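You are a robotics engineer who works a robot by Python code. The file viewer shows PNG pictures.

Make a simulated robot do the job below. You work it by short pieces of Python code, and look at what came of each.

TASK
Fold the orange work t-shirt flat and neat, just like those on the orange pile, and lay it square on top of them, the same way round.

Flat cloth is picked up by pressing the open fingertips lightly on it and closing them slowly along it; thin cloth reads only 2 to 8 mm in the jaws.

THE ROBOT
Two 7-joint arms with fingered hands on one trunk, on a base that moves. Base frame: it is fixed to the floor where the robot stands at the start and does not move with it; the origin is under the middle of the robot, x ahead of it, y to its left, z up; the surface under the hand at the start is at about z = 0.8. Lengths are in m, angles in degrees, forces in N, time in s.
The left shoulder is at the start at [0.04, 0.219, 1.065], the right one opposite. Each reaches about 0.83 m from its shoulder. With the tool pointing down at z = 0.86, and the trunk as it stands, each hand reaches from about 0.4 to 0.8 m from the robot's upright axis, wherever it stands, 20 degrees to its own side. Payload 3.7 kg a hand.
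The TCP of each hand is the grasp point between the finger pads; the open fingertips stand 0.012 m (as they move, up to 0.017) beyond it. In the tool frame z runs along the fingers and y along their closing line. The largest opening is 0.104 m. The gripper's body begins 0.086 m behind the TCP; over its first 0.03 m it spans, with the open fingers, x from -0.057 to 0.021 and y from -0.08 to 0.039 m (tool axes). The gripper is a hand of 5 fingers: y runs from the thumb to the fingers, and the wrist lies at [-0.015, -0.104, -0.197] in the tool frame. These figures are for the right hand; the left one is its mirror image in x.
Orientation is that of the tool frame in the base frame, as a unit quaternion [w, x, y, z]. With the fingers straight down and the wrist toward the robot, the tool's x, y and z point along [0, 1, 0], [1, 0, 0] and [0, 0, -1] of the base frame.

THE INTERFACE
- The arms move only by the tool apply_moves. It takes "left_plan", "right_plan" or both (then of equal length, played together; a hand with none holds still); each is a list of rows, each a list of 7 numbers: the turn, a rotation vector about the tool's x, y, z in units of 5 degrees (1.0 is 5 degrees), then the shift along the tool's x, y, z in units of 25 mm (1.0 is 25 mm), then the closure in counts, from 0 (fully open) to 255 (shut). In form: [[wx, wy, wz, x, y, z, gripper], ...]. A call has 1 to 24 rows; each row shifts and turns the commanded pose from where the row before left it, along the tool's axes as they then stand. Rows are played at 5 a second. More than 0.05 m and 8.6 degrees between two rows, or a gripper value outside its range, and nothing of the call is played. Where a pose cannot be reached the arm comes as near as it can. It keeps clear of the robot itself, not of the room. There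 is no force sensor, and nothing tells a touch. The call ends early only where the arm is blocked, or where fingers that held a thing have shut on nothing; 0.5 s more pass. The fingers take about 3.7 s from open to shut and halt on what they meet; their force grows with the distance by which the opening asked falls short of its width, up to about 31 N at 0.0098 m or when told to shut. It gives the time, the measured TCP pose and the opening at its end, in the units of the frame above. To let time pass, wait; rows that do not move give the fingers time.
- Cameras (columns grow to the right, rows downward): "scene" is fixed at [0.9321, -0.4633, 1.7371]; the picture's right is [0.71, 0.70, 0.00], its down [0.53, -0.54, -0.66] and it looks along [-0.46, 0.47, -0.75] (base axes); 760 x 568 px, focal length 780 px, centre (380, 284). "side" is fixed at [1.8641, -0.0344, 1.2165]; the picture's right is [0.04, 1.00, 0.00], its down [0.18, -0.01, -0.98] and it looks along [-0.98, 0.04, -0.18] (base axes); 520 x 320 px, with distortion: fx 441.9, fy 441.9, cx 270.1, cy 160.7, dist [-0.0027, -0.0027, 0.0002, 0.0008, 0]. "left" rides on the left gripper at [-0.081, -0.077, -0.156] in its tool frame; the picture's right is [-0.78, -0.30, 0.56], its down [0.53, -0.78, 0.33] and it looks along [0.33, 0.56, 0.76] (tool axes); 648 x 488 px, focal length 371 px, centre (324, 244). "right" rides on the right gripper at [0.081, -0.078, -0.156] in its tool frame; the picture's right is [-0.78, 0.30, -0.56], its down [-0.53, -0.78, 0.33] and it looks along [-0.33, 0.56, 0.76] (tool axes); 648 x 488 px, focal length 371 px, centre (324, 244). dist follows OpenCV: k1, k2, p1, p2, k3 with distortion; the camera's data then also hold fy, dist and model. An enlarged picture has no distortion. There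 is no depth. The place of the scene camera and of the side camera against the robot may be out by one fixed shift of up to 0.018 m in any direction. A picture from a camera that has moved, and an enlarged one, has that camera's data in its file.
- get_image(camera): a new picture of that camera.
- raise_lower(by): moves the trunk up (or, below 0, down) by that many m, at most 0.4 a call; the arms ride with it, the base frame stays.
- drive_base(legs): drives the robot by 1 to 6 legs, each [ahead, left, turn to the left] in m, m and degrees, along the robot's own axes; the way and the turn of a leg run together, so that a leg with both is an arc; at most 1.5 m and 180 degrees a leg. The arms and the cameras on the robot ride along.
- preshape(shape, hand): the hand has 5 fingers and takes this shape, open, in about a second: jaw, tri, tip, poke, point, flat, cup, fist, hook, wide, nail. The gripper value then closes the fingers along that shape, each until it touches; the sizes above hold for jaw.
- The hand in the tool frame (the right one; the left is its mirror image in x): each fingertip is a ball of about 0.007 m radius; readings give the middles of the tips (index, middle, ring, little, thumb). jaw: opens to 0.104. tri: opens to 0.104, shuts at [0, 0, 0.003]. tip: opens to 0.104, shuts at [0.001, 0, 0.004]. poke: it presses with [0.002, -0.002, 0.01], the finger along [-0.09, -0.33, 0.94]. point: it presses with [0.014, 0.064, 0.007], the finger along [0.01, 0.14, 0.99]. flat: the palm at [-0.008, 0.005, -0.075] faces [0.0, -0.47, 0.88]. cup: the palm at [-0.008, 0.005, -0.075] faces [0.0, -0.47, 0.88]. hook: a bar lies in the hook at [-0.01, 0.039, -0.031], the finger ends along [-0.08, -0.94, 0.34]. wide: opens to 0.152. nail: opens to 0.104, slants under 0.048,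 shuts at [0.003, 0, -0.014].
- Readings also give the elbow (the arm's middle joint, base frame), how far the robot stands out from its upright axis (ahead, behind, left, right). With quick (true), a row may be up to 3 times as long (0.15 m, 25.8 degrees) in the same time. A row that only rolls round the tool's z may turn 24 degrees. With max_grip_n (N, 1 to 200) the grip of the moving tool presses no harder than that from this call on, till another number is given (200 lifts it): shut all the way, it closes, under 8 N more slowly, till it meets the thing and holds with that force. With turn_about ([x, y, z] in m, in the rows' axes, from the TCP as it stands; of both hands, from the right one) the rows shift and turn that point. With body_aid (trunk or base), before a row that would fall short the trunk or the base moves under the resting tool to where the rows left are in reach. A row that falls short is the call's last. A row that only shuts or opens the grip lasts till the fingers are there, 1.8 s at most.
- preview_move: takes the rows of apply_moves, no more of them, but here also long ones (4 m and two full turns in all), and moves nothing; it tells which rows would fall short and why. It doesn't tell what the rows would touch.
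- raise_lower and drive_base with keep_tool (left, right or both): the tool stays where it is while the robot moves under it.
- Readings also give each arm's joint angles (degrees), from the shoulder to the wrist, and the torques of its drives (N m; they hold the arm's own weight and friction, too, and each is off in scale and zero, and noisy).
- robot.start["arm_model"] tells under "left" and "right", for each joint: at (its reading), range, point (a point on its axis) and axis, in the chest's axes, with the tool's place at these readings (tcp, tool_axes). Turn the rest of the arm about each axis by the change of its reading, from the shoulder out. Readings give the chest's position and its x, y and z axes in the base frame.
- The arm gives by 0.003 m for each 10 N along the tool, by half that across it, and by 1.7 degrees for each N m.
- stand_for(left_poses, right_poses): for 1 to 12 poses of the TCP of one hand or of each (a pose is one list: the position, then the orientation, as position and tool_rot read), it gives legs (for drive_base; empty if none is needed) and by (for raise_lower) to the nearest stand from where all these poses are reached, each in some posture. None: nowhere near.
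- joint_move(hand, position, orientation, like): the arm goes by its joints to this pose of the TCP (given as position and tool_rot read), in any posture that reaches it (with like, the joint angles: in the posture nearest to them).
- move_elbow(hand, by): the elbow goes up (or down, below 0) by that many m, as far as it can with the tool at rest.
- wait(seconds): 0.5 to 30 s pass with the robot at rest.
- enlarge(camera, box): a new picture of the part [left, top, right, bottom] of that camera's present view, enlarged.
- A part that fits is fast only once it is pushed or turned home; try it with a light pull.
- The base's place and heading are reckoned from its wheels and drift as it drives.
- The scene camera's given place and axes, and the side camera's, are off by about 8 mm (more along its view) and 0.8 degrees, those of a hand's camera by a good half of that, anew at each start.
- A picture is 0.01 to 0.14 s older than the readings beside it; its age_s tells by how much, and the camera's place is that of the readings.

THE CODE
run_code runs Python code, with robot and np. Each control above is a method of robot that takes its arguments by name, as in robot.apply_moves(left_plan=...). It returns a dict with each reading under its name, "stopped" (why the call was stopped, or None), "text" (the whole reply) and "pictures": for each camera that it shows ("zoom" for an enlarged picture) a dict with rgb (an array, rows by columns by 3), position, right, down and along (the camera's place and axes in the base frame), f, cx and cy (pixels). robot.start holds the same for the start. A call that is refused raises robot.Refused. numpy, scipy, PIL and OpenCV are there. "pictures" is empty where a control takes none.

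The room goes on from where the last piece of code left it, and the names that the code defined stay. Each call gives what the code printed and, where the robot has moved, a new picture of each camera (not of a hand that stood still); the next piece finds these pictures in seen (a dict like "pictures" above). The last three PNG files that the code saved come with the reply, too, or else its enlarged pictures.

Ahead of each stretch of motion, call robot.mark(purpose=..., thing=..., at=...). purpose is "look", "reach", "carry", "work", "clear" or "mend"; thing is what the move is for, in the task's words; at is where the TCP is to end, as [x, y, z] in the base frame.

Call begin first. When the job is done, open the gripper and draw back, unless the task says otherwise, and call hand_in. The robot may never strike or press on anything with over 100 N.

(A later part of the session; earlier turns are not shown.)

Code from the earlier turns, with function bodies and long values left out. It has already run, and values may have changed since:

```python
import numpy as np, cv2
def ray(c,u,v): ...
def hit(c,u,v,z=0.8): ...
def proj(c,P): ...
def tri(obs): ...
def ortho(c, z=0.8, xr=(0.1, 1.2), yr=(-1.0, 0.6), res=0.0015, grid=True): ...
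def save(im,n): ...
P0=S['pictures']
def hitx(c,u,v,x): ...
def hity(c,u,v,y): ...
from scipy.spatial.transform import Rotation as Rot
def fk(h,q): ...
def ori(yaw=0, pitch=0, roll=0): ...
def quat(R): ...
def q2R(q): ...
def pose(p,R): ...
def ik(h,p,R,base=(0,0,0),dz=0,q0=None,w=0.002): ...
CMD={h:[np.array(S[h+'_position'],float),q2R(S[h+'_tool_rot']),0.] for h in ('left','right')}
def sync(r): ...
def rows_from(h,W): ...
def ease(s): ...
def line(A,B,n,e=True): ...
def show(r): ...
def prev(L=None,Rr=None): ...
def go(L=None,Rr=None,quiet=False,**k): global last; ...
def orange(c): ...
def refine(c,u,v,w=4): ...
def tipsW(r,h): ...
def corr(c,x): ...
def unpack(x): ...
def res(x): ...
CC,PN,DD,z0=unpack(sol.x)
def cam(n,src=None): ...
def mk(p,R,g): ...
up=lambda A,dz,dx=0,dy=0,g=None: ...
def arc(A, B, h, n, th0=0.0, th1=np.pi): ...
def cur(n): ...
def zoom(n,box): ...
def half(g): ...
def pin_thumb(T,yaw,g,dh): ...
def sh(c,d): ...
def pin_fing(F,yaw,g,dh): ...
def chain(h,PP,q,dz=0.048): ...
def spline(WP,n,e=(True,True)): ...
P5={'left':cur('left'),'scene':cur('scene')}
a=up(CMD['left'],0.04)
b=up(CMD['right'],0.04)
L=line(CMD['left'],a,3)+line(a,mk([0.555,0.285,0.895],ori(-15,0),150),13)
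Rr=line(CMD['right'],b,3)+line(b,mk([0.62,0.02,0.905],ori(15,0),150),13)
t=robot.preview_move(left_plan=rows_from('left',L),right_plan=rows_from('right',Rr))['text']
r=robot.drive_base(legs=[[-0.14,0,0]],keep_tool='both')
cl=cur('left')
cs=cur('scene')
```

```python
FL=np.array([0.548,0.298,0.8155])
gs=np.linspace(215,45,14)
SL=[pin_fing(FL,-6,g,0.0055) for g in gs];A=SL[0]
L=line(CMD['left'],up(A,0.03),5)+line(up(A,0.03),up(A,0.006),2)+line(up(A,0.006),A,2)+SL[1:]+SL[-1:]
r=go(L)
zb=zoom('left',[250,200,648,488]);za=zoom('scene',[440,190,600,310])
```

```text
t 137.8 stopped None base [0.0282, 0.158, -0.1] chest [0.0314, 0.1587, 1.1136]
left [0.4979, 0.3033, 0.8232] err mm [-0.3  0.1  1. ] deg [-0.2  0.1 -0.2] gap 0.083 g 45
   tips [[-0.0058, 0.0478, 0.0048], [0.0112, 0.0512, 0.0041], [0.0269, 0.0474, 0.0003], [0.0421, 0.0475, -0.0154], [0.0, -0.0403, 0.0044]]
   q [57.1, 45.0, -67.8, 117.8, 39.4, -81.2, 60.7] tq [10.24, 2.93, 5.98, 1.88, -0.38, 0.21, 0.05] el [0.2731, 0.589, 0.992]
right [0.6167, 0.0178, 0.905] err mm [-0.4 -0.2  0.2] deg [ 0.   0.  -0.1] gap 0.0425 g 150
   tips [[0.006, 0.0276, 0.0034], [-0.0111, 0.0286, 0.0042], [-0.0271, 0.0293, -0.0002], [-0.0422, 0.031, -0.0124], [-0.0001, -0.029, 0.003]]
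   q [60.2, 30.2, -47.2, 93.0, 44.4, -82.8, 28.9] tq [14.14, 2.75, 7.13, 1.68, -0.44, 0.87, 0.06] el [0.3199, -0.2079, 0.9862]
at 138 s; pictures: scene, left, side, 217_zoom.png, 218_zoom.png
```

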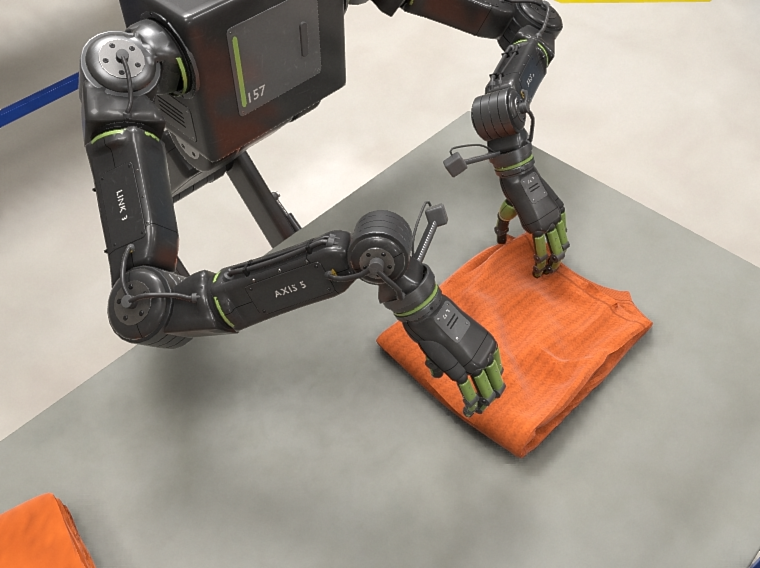

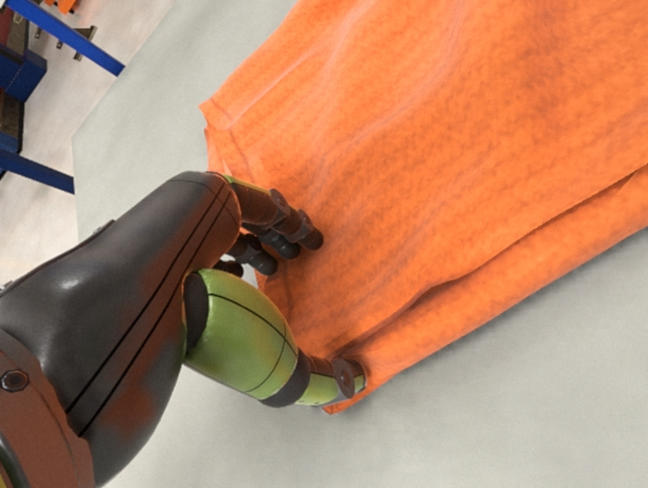

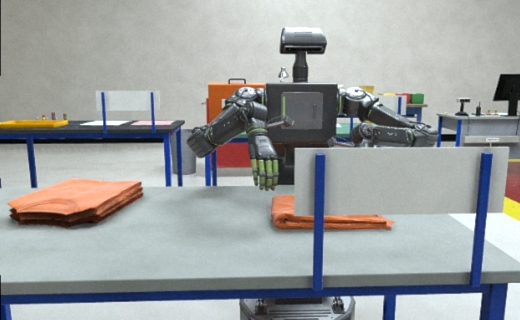

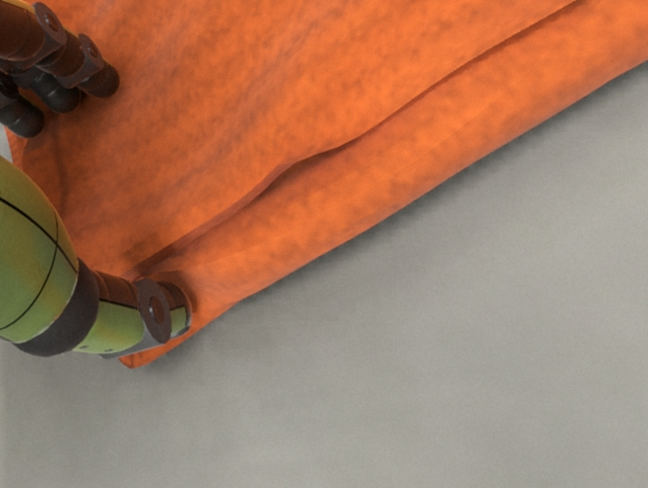

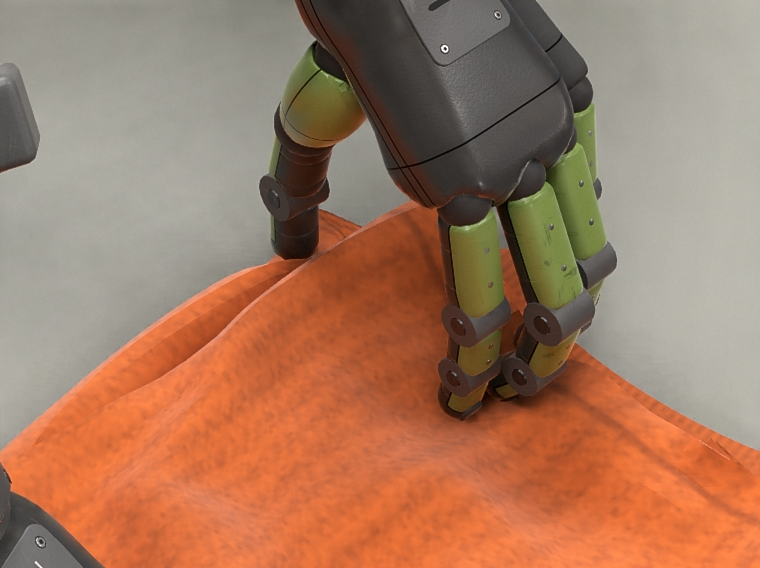

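```python
robot.mark(purpose='reach',thing='orange work t-shirt, folded',at=[0.645,0.245,0.824])
pL=mk([0.645,0.245,0.8235],ori(-60,1),90);pR=mk([0.528,0.125,0.821],ori(0,1),90)
a=up(CMD['left'],0.045)
L=line(CMD['left'],a,3)+line(a,up(pL,0.04),9)+line(up(pL,0.04),up(pL,0.008),3)+line(up(pL,0.008),pL,3)
Rr=line(CMD['right'],mk([0.56,0.05,0.89],ori(8,0),120),7)+line(mk([0.56,0.05,0.89],ori(8,0),120),up(pR,0.04),5)+line(up(pR,0.04),up(pR,0.008),3)+line(up(pR,0.008),pR,3)
t=robot.preview_move(left_plan=rows_from('left',L),right_plan=rows_from('right',Rr))['text'];print(t)
if t.startswith('every row'): r=go(L,Rr)
```

```text
every row is in reach
left fingertips at the last pose, as now bent (base frame): [[0.662, 0.203, 0.82], [0.679, 0.208, 0.821], [0.689, 0.222, 0.824], [0.704, 0.228, 0.837], [0.624, 0.281, 0.82]]
right fingertips at the last pose, as now bent (base frame): [[0.555, 0.131, 0.818], [0.556, 0.114, 0.818], [0.556, 0.097, 0.822], [0.558, 0.082, 0.834], [0.498, 0.125, 0.818]]
t 142.5 stopped None base [0.0282, 0.158, -0.1] chest [0.0315, 0.1589, 1.1137]
left [0.6447, 0.2449, 0.8245] err mm [-0.3 -0.1  1. ] deg [-0.2 -0.   0. ] gap 0.0666 g 90
   tips [[-0.0058, 0.0411, 0.0036], [0.0111, 0.0408, 0.004], [0.0269, 0.0423, -0.0002], [0.0426, 0.0425, -0.012], [0.0004, -0.0409, 0.003]]
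   q [67.6, 24.3, -64.6, 62.9, 83.6, -60.2, -31.2] tq [15.47, 1.02, 6.16, 1.83, 0.31, 0.54, 0.05] el [0.347, 0.492, 1.0089]
right [0.5274, 0.125, 0.8214] err mm [-0.6  0.   0.4] deg [0.2 0.2 0. ] gap 0.068 g 90
   tips [[0.006, 0.0417, 0.0037], [-0.0111, 0.0394, 0.0041], [-0.0282, 0.0402, 0.0001], [-0.0433, 0.0433, -0.0131], [0.0001, -0.0415, 0.0031]]
   q [49.7, 18.7, -60.2, 105.9, 19.6, -95.1, 61.9] tq [11.64, 0.25, 5.74, 1.44, -0.65, 0.32, 0.0] el [0.309, -0.1459, 0.924]
at 142 s; pictures: scene, right, left, side
```

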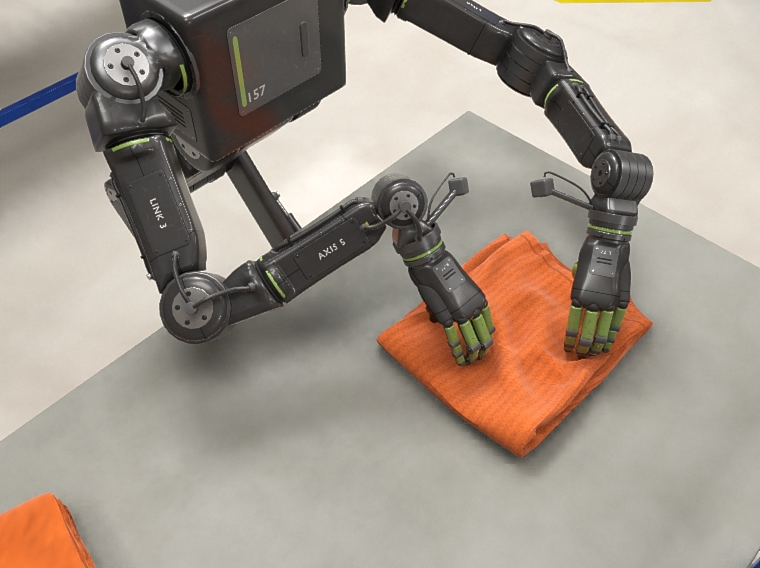

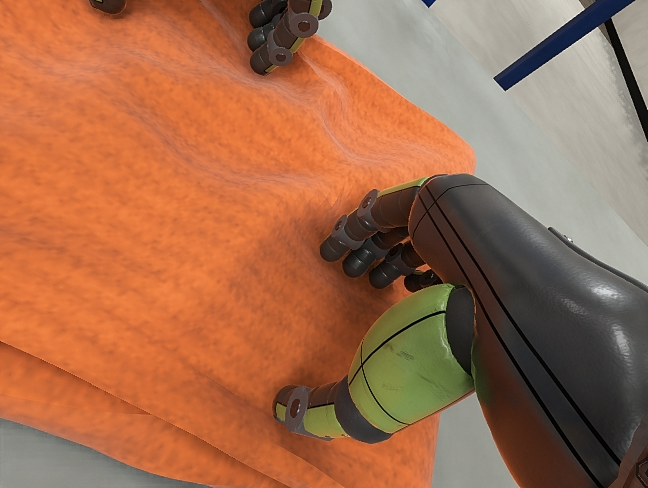

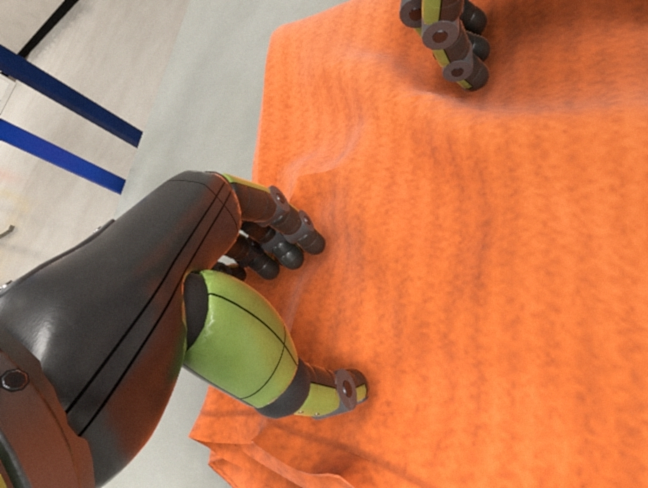

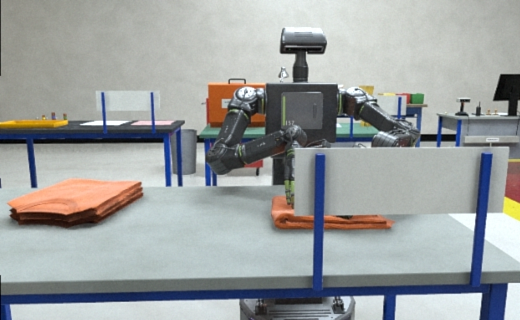

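```python
C0=np.array([0.586,0.185,0]);C1=np.array([0.50,0.10,0])
qL=up(pL,-0.0015);qR=up(pR,-0.002)
def turned(A,s):
    Rz=Rot.from_euler('z',90*s,degrees=True).as_matrix()
    return (Rz@(A[0]-C0)+C0+(C1-C0)*s,Rz@A[1],A[2])
ss=np.linspace(0,1,23)[1:]
t=robot.preview_move(left_plan=rows_from('left',[qL]+[turned(qL,s) for s in ss]),right_plan=rows_from('right',[qR]+[turned(qR,s) for s in ss]))['text'];print(t)
if t.startswith('every row'):
    robot.mark(purpose='carry',thing='orange work t-shirt, turn and slide it to the table edge',at=[0.44,0.159,0.822])
    s1=[0,0.02,0.06,0.11,0.16,0.21,0.26,0.30,0.33]
    r=go([turned(qL,s) for s in s1],[turned(qR,s) for s in s1])
    za=zoom('scene',[340,220,680,475])
```

```text
every row is in reach
left fingertips at the last pose, as now bent (base frame): [[0.478, 0.175, 0.819], [0.47, 0.19, 0.819], [0.463, 0.204, 0.823], [0.456, 0.217, 0.835], [0.404, 0.139, 0.818]]
right fingertips at the last pose, as now bent (base frame): [[0.553, 0.083, 0.816], [0.57, 0.082, 0.816], [0.587, 0.083, 0.82], [0.602, 0.084, 0.833], [0.559, 0.0, 0.815]]
t 144.8 stopped None base [0.0282, 0.158, -0.1] chest [0.0312, 0.1585, 1.1131]
left [0.5795, 0.2385, 0.8228] err mm [0.4 0.2 0.8] deg [-0.  -0.2  0. ] gap 0.0534 g 90
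   tips [[-0.006, 0.0353, 0.0042], [0.0114, 0.0344, 0.0036], [0.027, 0.0304, -0.0004], [0.0416, 0.0322, -0.012], [0.0004, -0.0318, 0.0018]]
   q [62.8, 34.2, -69.7, 96.0, 49.9, -62.1, 30.0] tq [13.43, 1.11, 6.17, 1.21, -0.19, 0.18, 0.0] el [0.3151, 0.54, 0.9951]
right [0.5364, 0.0756, 0.8195] err mm [-0.6 -0.5  0.5] deg [ 0.1  0.  -0.1] gap 0.0547 g 90
   tips [[0.0062, 0.0367, 0.0044], [-0.0114, 0.0364, 0.0029], [-0.0281, 0.0347, -0.0002], [-0.0435, 0.0355, -0.012], [0.0001, -0.031, 0.0029]]
   q [50.1, 33.9, -56.6, 106.4, 42.0, -72.0, 29.2] tq [11.79, 3.69, 6.61, 1.14, -0.42, 0.62, -0.07] el [0.285, -0.2239, 0.947]
at 145 s; pictures: scene, right, left, side, 225_zoom.png
```

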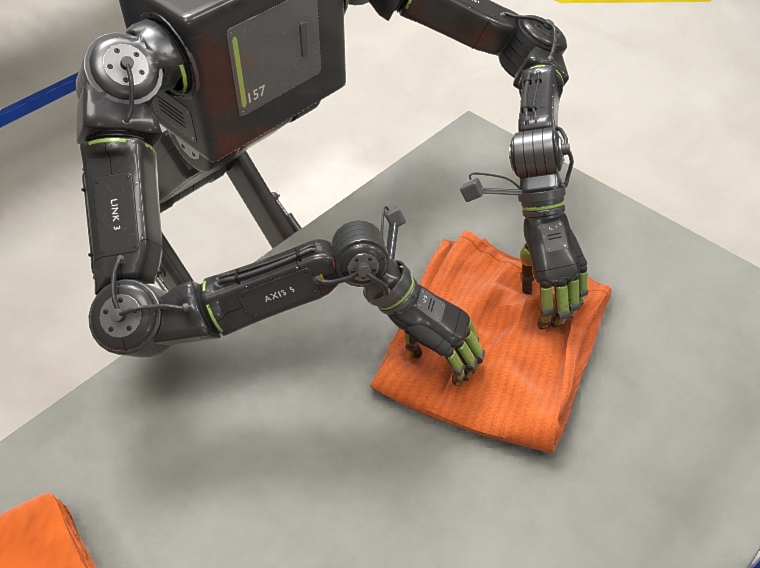

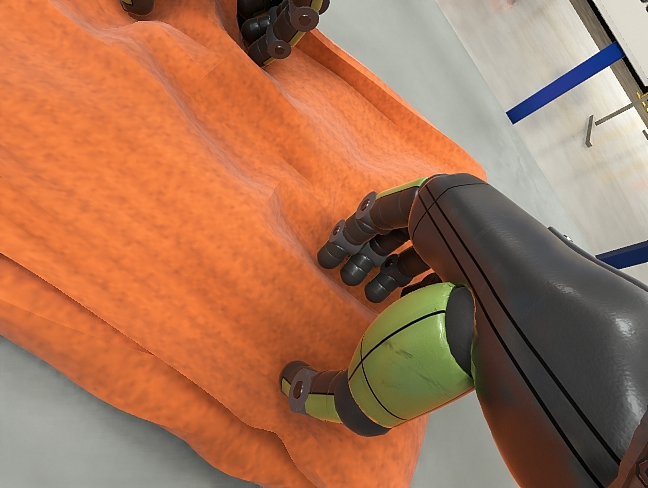

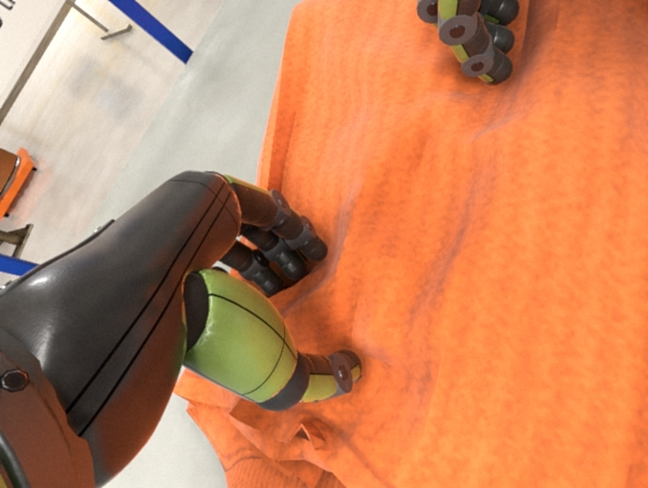

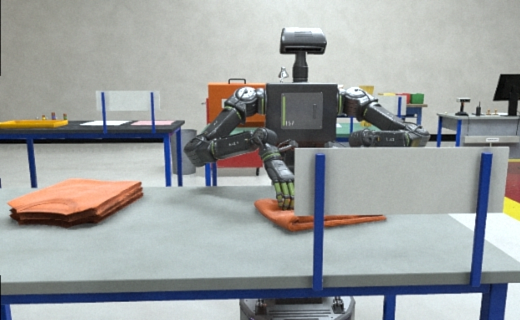

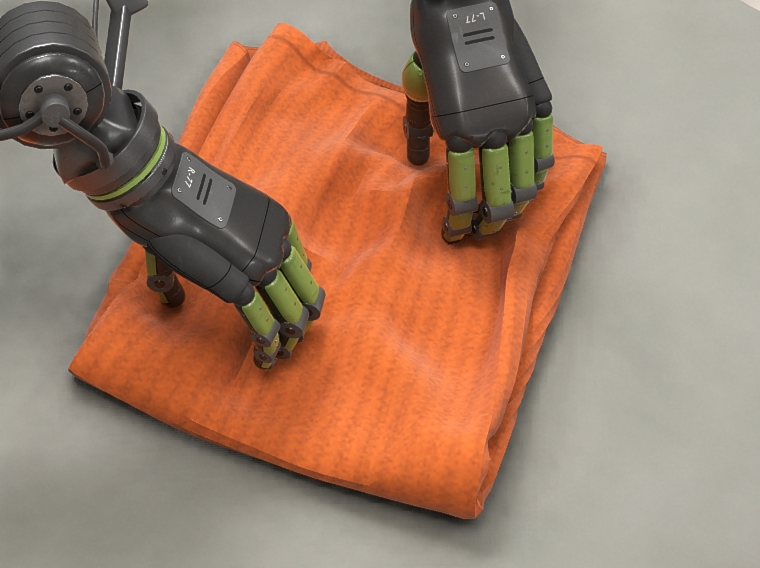

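```python
def rect(im,cx,cy,ang,Lh,Wh,xr,yr,res,col=(0,255,0)):
    c,s=np.cos(np.radians(ang)),np.sin(np.radians(ang))
    P=[(cx+c*a-s*b,cy+s*a+c*b) for a,b in ((Lh,Wh),(Lh,-Wh),(-Lh,-Wh),(-Lh,Wh))]
    cv2.polylines(im,[np.array([[(yr[1]-y)/res,(xr[1]-x)/res] for x,y in P]).astype(np.int32)],True,col,1)
xr,yr,rs=(0.3,0.8),(-0.1,0.42),0.0006
im=ortho(cur('scene'),z=0.812,xr=xr,yr=yr,res=rs);c=C0+(C1-C0)*0.33
rect(im,c[0],c[1],90+29.7,0.165,0.138,xr,yr,rs);save(im,'o1.png')
za=zoom('side',[245,185,400,245])
save(cv2.resize(za['rgb'],None,fx=2,fy=2,interpolation=cv2.INTER_CUBIC),'z0.png')
```

```text
at 145 s; pictures: o1.png, z0.png
```

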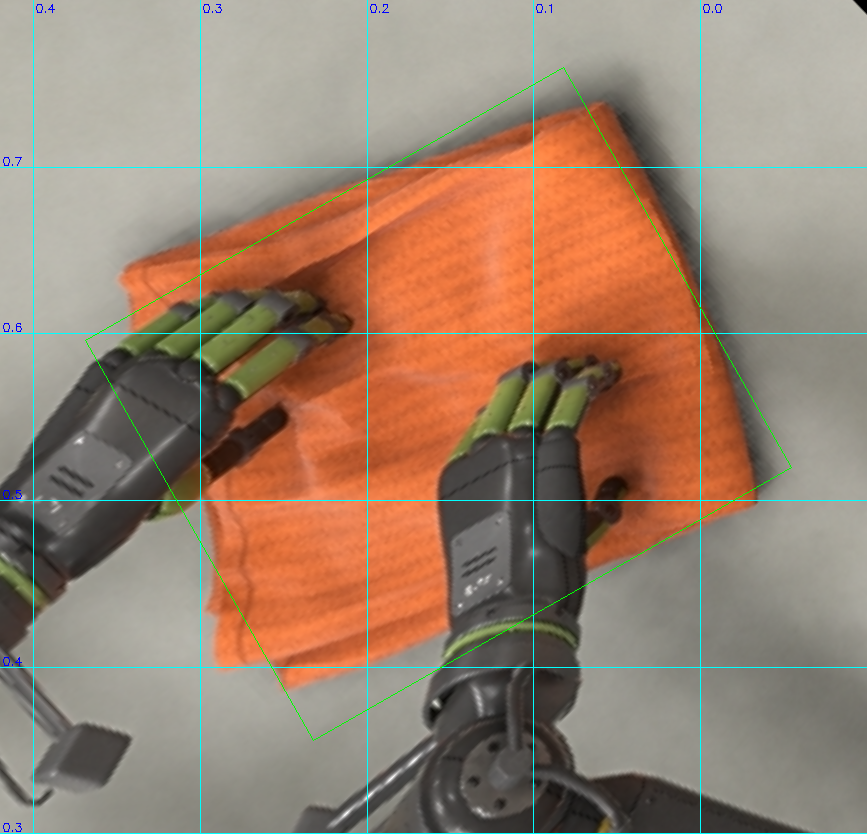

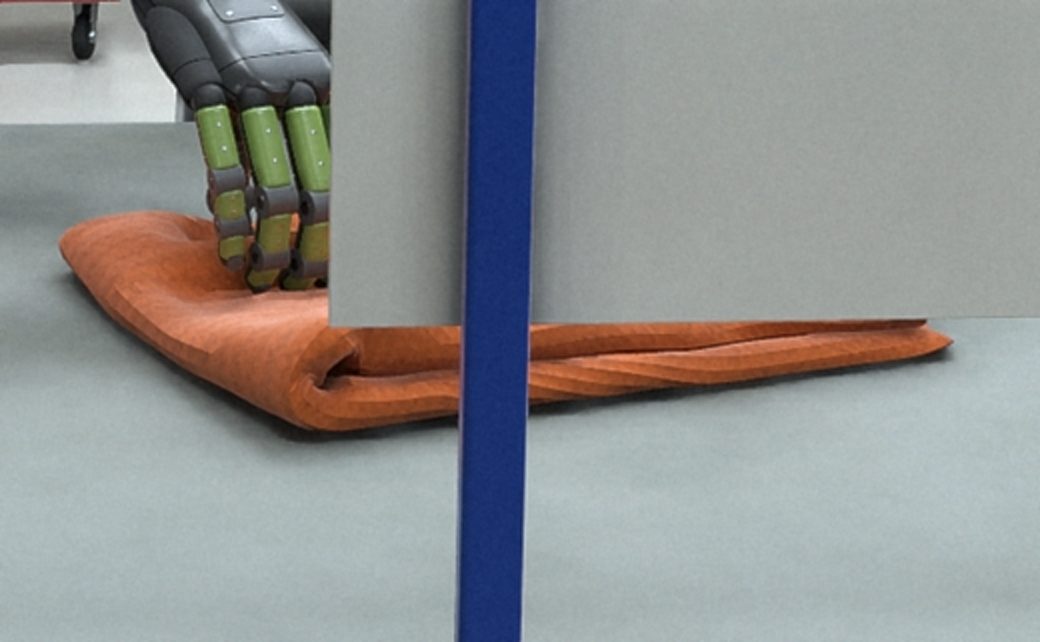

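```python
def turned2(A,s,g,dz=0):
    Rz=Rot.from_euler('z',90*s,degrees=True).as_matrix()
    return (Rz@(A[0]-C0)+C0+(C1-C0)*min(s,1)+[0,0,dz],Rz@A[1],g)
s2=[0.335,0.35,0.38,0.42,0.46,0.50,0.54,0.58,0.62,0.66,0.70,0.73,0.75]
g2=[80,70,62,56]+[56]*9
r=go([turned2(qL,s,g,-0.001) for s,g in zip(s2,g2)],[turned2(qR,s,g,-0.001) for s,g in zip(s2,g2)])
xr,yr,rs=(0.27,0.77),(-0.13,0.39),0.0006
im=ortho(cur('scene'),z=0.812,xr=xr,yr=yr,res=rs);c=C0+(C1-C0)*0.75
rect(im,c[0],c[1],90+67.5-10,0.165,0.138,xr,yr,rs);save(im,'o1.png')
za=zoom('side',[235,185,390,245])
save(cv2.resize(za['rgb'],None,fx=2,fy=2,interpolation=cv2.INTER_CUBIC),'z0.png')
```

```text
t 148.3 stopped None base [0.0282, 0.158, -0.1] chest [0.0311, 0.1581, 1.1136]
left [0.489, 0.1984, 0.8214] err mm [ 0.4 -0.3  0.4] deg [-0.1 -0.2 -0.2] gap 0.0677 g 56
   tips [[-0.0056, 0.0424, 0.0043], [0.0106, 0.0443, 0.0041], [0.0264, 0.0376, 0.0015], [0.0413, 0.0388, -0.0119], [0.0001, -0.0391, 0.0033]]
   q [56.2, 22.5, -72.1, 113.5, 23.1, -101.2, 80.7] tq [10.91, -0.71, 5.44, 1.99, -0.04, 0.07, -0.02] el [0.322, 0.481, 0.952]
right [0.5541, 0.0445, 0.8187] err mm [-0.6 -0.2  0.7] deg [ 0.  -0.   0.1] gap 0.0544 g 56
   tips [[0.0063, 0.0351, 0.0045], [-0.0115, 0.0343, 0.0039], [-0.0276, 0.0282, -0.0006], [-0.0431, 0.0312, -0.012], [0.0008, -0.0353, 0.0028]]
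   q [56.0, 36.7, -56.2, 88.1, 80.2, -65.6, -29.2] tq [12.04, 4.22, 6.91, 1.01, 0.17, 0.4, -0.06] el [0.2939, -0.237, 0.9761]
at 148 s; pictures: scene, right, left, side, o1.png, z0.png
```

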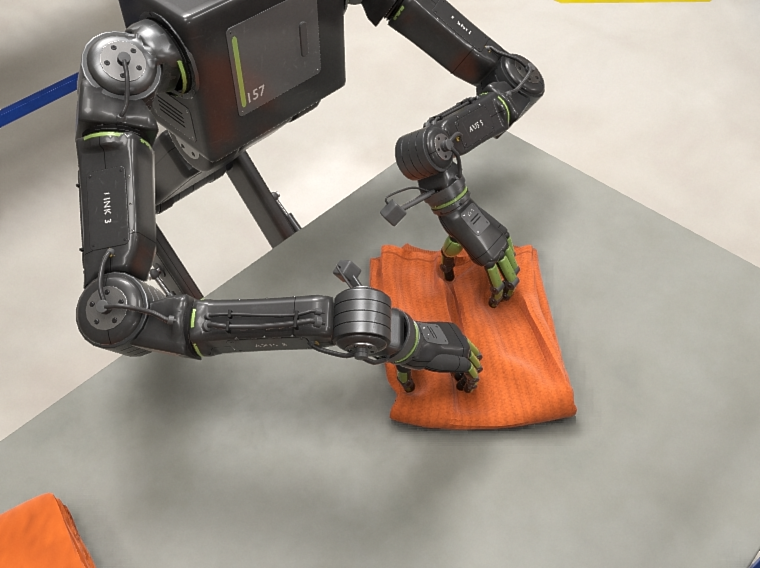

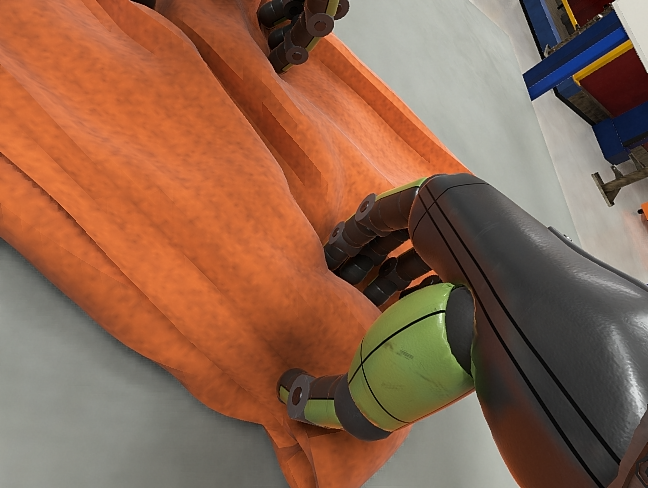

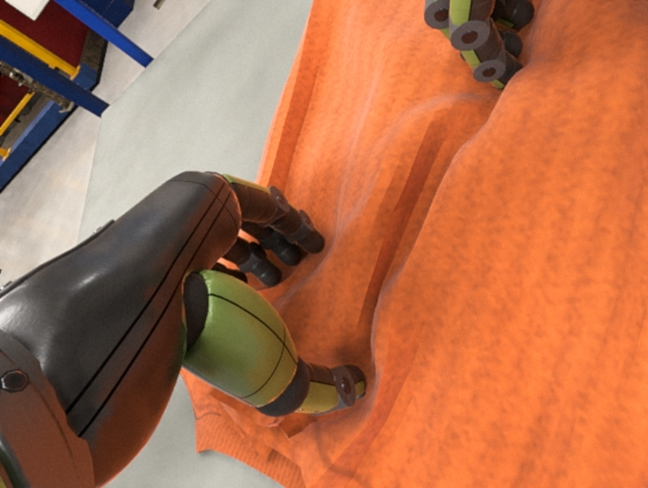

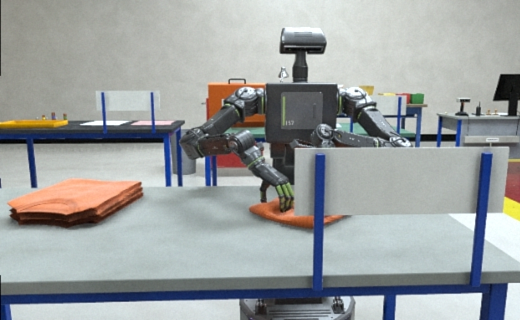

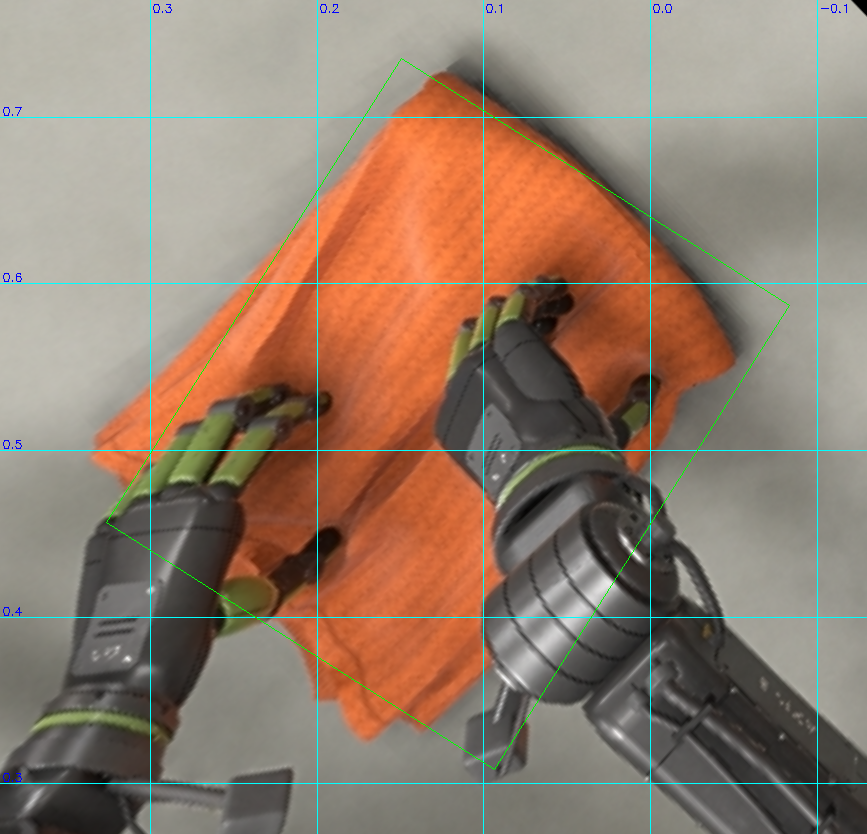

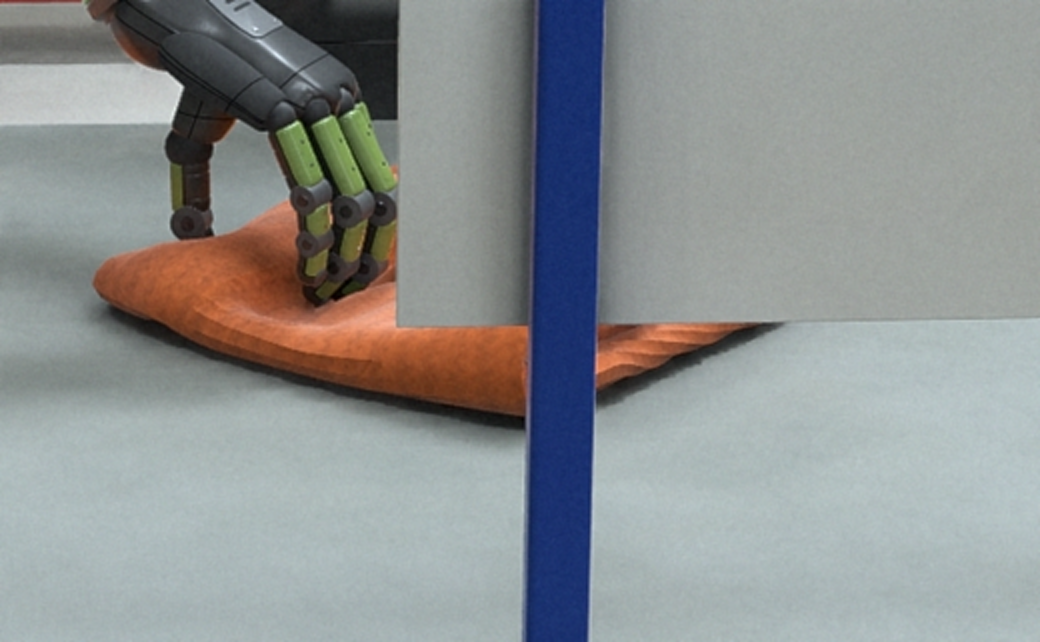

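```python
robot.mark(purpose='mend',thing='orange work t-shirt, folded',at=[0.665,0.15,0.89])
a=up(CMD['left'],0.045);b=up(CMD['right'],0.045)
Lw=mk([0.66,0.17,0.895],ori(-40,0),200);Rw=mk([0.40,0.09,0.895],ori(25,0),200)
L=line(CMD['left'],a,4)+line(a,Lw,11)
Rr=line(CMD['right'],b,4)+line(b,mk([0.46,0.03,0.89],ori(45,0),130),6)+line(mk([0.46,0.03,0.89],ori(45,0),130),Rw,5)
t=robot.preview_move(left_plan=rows_from('left',L),right_plan=rows_from('right',Rr))['text'];print(t)
if t.startswith('every row'):
    r=go(L,Rr)
    xr,yr,rs=(0.27,0.77),(-0.13,0.39),0.0006
    save(ortho(cur('scene'),z=0.815,xr=xr,yr=yr,res=rs),'o1.png')
    save(np.hstack([ortho(cur(n),z=0.825,xr=xr,yr=yr,res=0.0008) for n in ('left','right')]),'o2.png')
```

```text
every row is in reach
left fingertips at the last pose, as now bent (base frame): [[0.688, 0.139, 0.891], [0.701, 0.151, 0.891], [0.705, 0.167, 0.894], [0.717, 0.178, 0.907], [0.63, 0.196, 0.892]]
right fingertips at the last pose, as now bent (base frame): [[0.428, 0.11, 0.891], [0.435, 0.095, 0.891], [0.437, 0.077, 0.895], [0.445, 0.064, 0.907], [0.367, 0.076, 0.892]]
t 152.6 stopped None base [0.0282, 0.158, -0.1] chest [0.0315, 0.158, 1.1146]
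left [0.66, 0.1708, 0.8945] err mm [ 0.   0.8 -0.5] deg [-0.3 -0.2  0.1] gap 0.0231 g 200
   tips [[-0.006, 0.0177, 0.0047], [0.0117, 0.019, 0.0031], [0.0272, 0.0185, 0.0016], [0.0427, 0.0209, -0.0125], [0.0004, -0.0189, 0.0027]]
   q [72.8, 14.4, -62.0, 66.3, 61.4, -66.2, 5.0] tq [16.58, -0.41, 6.32, 2.36, -0.12, 0.78, 0.12] el [0.37, 0.4389, 1.0321]
right [0.3993, 0.0891, 0.8952] err mm [-0.7 -0.9  0.2] deg [-0.1  0.1 -0.1] gap 0.0211 g 200
   tips [[0.0064, 0.0177, 0.0044], [-0.0117, 0.0189, 0.0036], [-0.0277, 0.0189, 0.0006], [-0.0433, 0.0206, -0.0118], [-0.0004, -0.0189, 0.0034]]
   q [56.2, 36.6, -59.9, 137.7, 43.3, -96.5, 56.7] tq [10.21, 1.46, 6.14, 0.64, -0.76, 0.59, 0.0] el [0.2941, -0.2361, 0.9761]
at 153 s; pictures: scene, right, left, side, o1.png, o2.png
```

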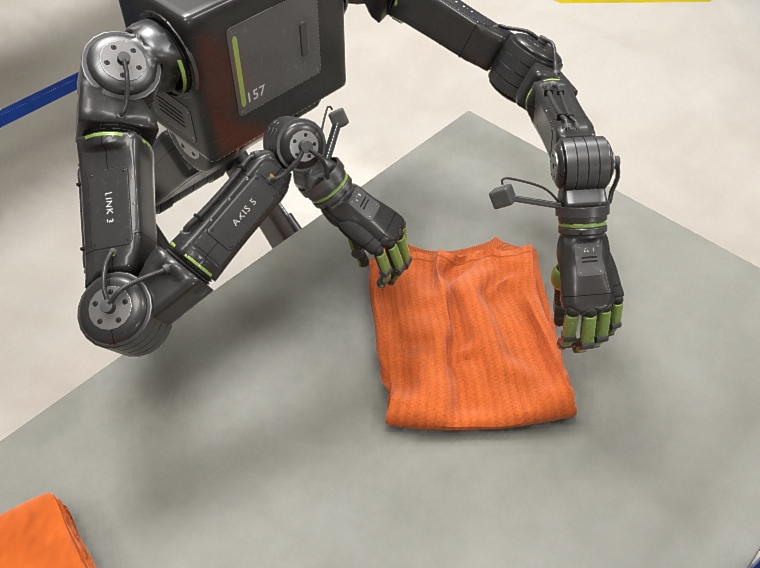

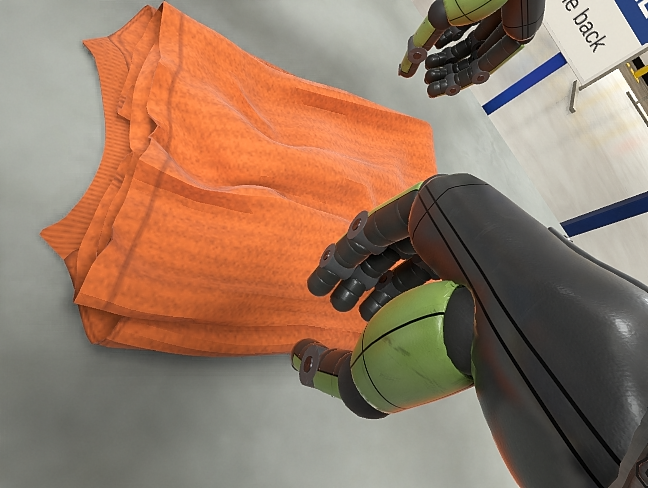

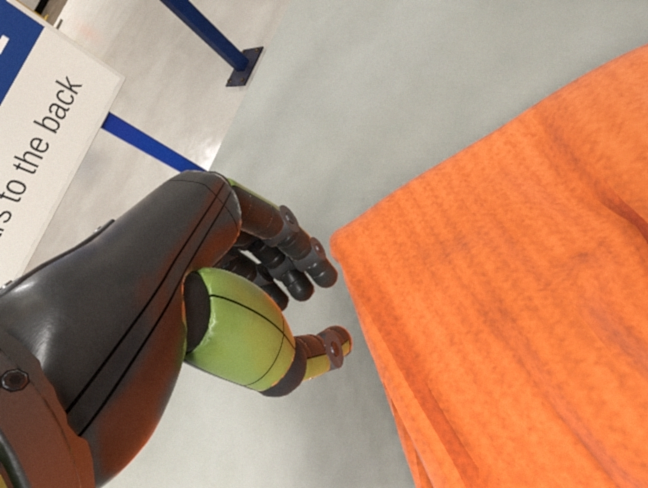

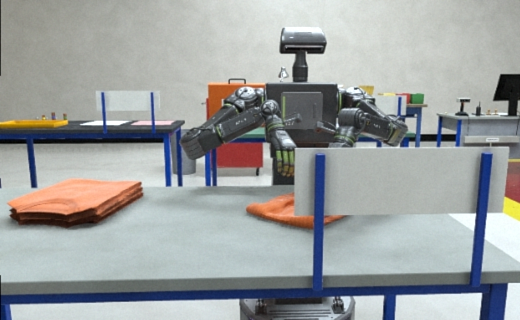

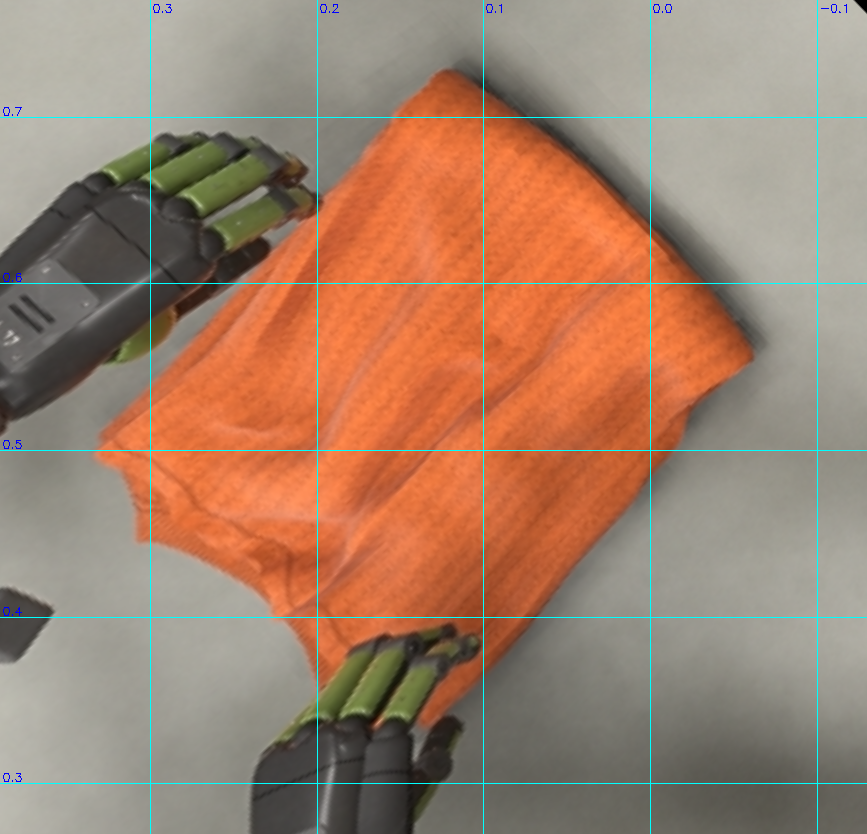

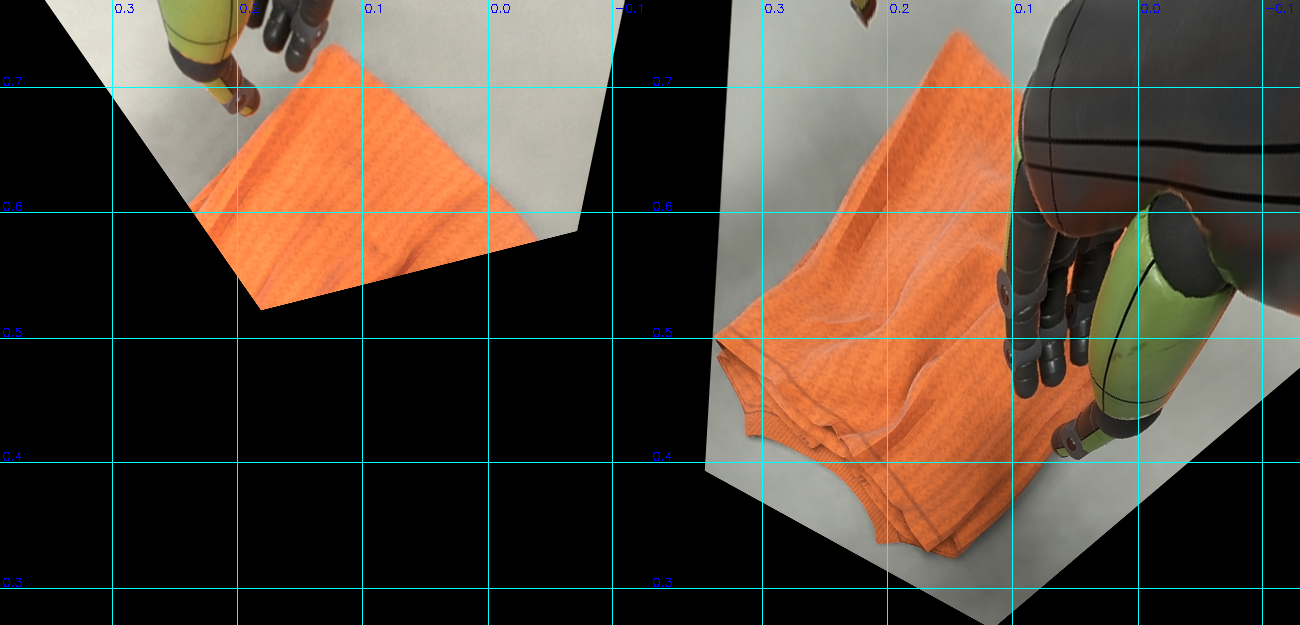

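```python
Cc=np.array([0.531,0.133,0]);uu=np.array([np.cos(np.radians(138)),np.sin(np.radians(138)),0]);vv=np.array([uu[1],-uu[0],0])
H=Cc-0.095*uu
pL=mk(H+0.083*vv+[0,0,0.8205],ori(-55,2),255);pR=mk(H-0.078*vv+[0,0,0.8175],ori(0,2),255)
print(pL[0],pR[0])
robot.mark(purpose='reach',thing='orange work t-shirt, folded',at=[float(v) for v in pL[0]])
L=line(CMD['left'],up(pL,0.05),7)+line(up(pL,0.05),up(pL,0.008),4)+line(up(pL,0.008),pL,3)
Rr=line(CMD['right'],up(pR,0.05),7)+line(up(pR,0.05),up(pR,0.008),4)+line(up(pR,0.008),pR,3)
t=robot.preview_move(left_plan=rows_from('left',L),right_plan=rows_from('right',Rr))['text'];print(t)
if t.startswith('every row'): r=go(L,Rr)
```

```text
[0.6571366  0.13111361 0.8205    ] [0.54940657 0.0114673  0.8175    ]
every row is in reach
left fingertips at the last pose, as now bent (base frame): [[0.663, 0.113, 0.817], [0.677, 0.122, 0.818], [0.69, 0.131, 0.82], [0.704, 0.139, 0.833], [0.646, 0.147, 0.817]]
right fingertips at the last pose, as now bent (base frame): [[0.567, 0.017, 0.814], [0.567, 0.0, 0.814], [0.568, -0.017, 0.818], [0.569, -0.032, 0.83], [0.53, 0.011, 0.814]]
t 155.9 stopped None base [0.0282, 0.158, -0.1] chest [0.031, 0.1577, 1.1148]
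left [0.6577, 0.1314, 0.8221] err mm [0.6 0.3 1.6] deg [-0.  -0.1  0.1] gap 0.0 g 255
   tips [[-0.0064, 0.001, 0.0036], [0.0131, 0.0041, 0.0032], [0.0266, 0.0003, 0.0001], [0.0431, 0.0014, -0.0119], [0.0024, 0.0047, -0.0014]]
   q [67.0, 7.4, -60.9, 53.5, 68.4, -57.9, -19.3] tq [15.18, -1.07, 4.35, 2.1, 0.09, 0.41, 0.01] el [0.3642, 0.4009, 0.9999]
right [0.5493, 0.0109, 0.8193] err mm [-0.1 -0.6  1.8] deg [-0.2 -0.1  0.3] gap 0.0 g 255
   tips [[0.0061, 0.0018, 0.002], [-0.0126, 0.0023, 0.0036], [-0.0277, -0.0006, 0.0004], [-0.0429, 0.002, -0.0113], [-0.0021, 0.0051, -0.0006]]
   q [51.0, 38.3, -59.7, 109.6, 29.2, -81.9, 58.3] tq [10.2, 3.75, 5.57, 1.03, -0.32, 0.27, -0.03] el [0.2771, -0.2441, 0.9591]
at 156 s; pictures: scene, right, left, side
```

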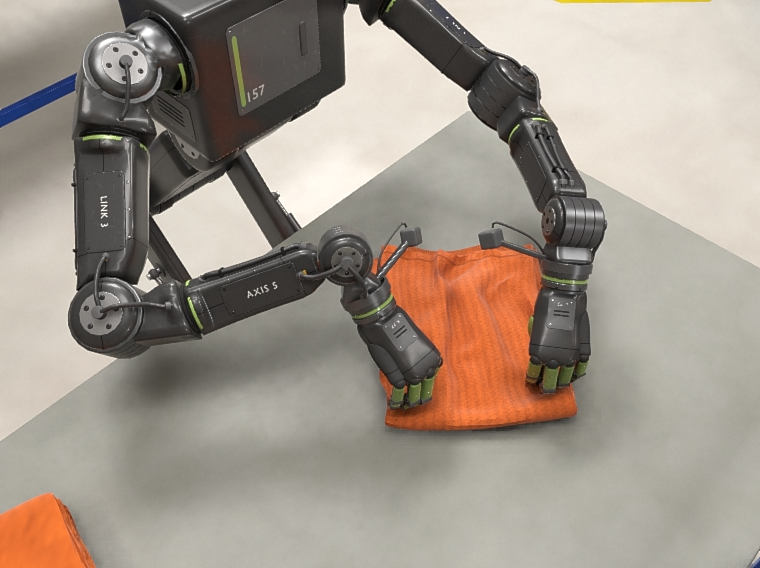

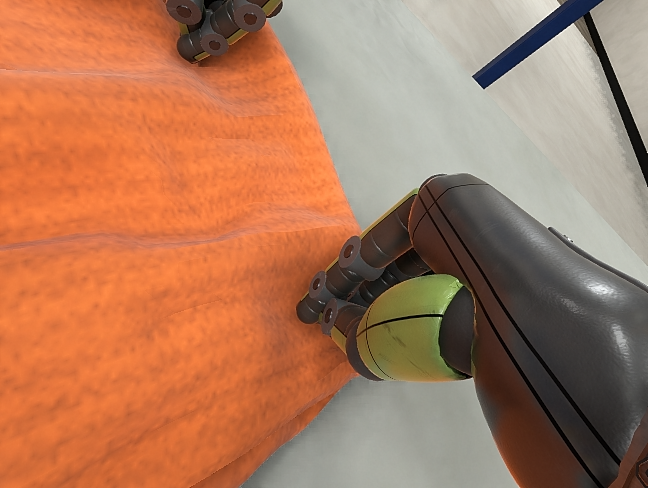

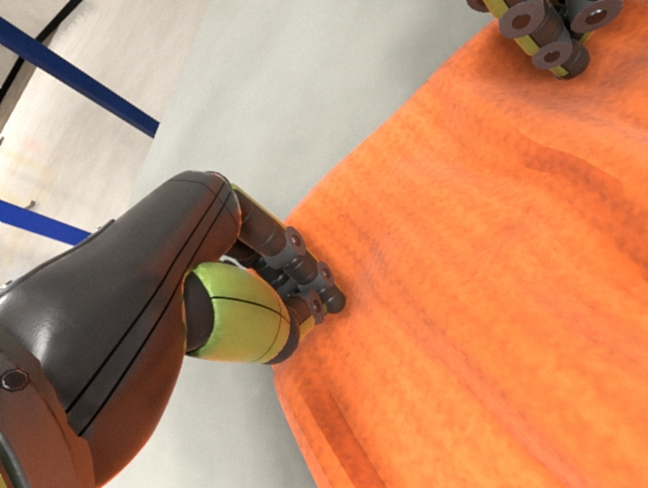

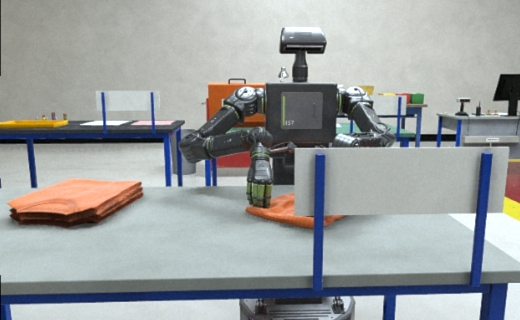

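```python
robot.mark(purpose='carry',thing='orange work t-shirt, turn it with the collar toward the table edge',at=[0.66,0.2,0.821])
qL=mk(pL[0]+0.012*vv,pL[1],255);qR=mk(pR[0]-0.012*vv,pR[1],255)
Pv=Cc+0.06*uu
def piv(A,deg,dz=0):
    Rz=Rot.from_euler('z',deg,degrees=True).as_matrix()
    return (Rz@(A[0]-Pv)+Pv+[0,0,dz],Rz@A[1],A[2])
an=[1,3,6,9,12,15,18,20.5,22]
L=line(pL,qL,4)+[piv(qL,a) for a in an];Rr=line(pR,qR,4)+[piv(qR,a) for a in an]
r=go(L,Rr)
xr,yr,rs=(0.27,0.77),(-0.1,0.42),0.0006
save(ortho(cur('scene'),z=0.815,xr=xr,yr=yr,res=rs),'o1.png')
```

```text
t 159.3 stopped None base [0.0282, 0.158, -0.1] chest [0.0309, 0.1576, 1.1137]
left [0.6645, 0.2073, 0.8215] err mm [-0.1 -2.1  1. ] deg [-0.2  0.  -0.3] gap 0.0 g 255
   tips [[-0.0064, 0.001, 0.0036], [0.0128, 0.0048, 0.0029], [0.0273, 0.0, 0.0008], [0.0431, 0.0014, -0.0119], [0.0019, 0.0067, -0.002]]
   q [64.5, 19.1, -62.7, 68.5, 54.6, -58.0, 10.1] tq [14.01, 2.1, 4.53, 0.86, -0.58, -0.04, 0.06] el [0.349, 0.464, 0.9909]
right [0.6001, 0.0341, 0.8192] err mm [-1.2 -1.5  1.7] deg [0.1 0.  0.1] gap 0.0 g 255
   tips [[0.008, 0.0021, 0.0032], [-0.009, 0.0015, 0.0028], [-0.0277, -0.0006, 0.0004], [-0.0429, 0.002, -0.0113], [0.0012, 0.0056, -0.0017]]
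   q [57.3, 35.6, -61.5, 94.1, 45.2, -64.5, 30.6] tq [11.87, 2.53, 6.55, 1.03, -0.55, 0.72, 0.03] el [0.299, -0.2311, 0.9769]
at 159 s; pictures: scene, right, left, side, o1.png
```

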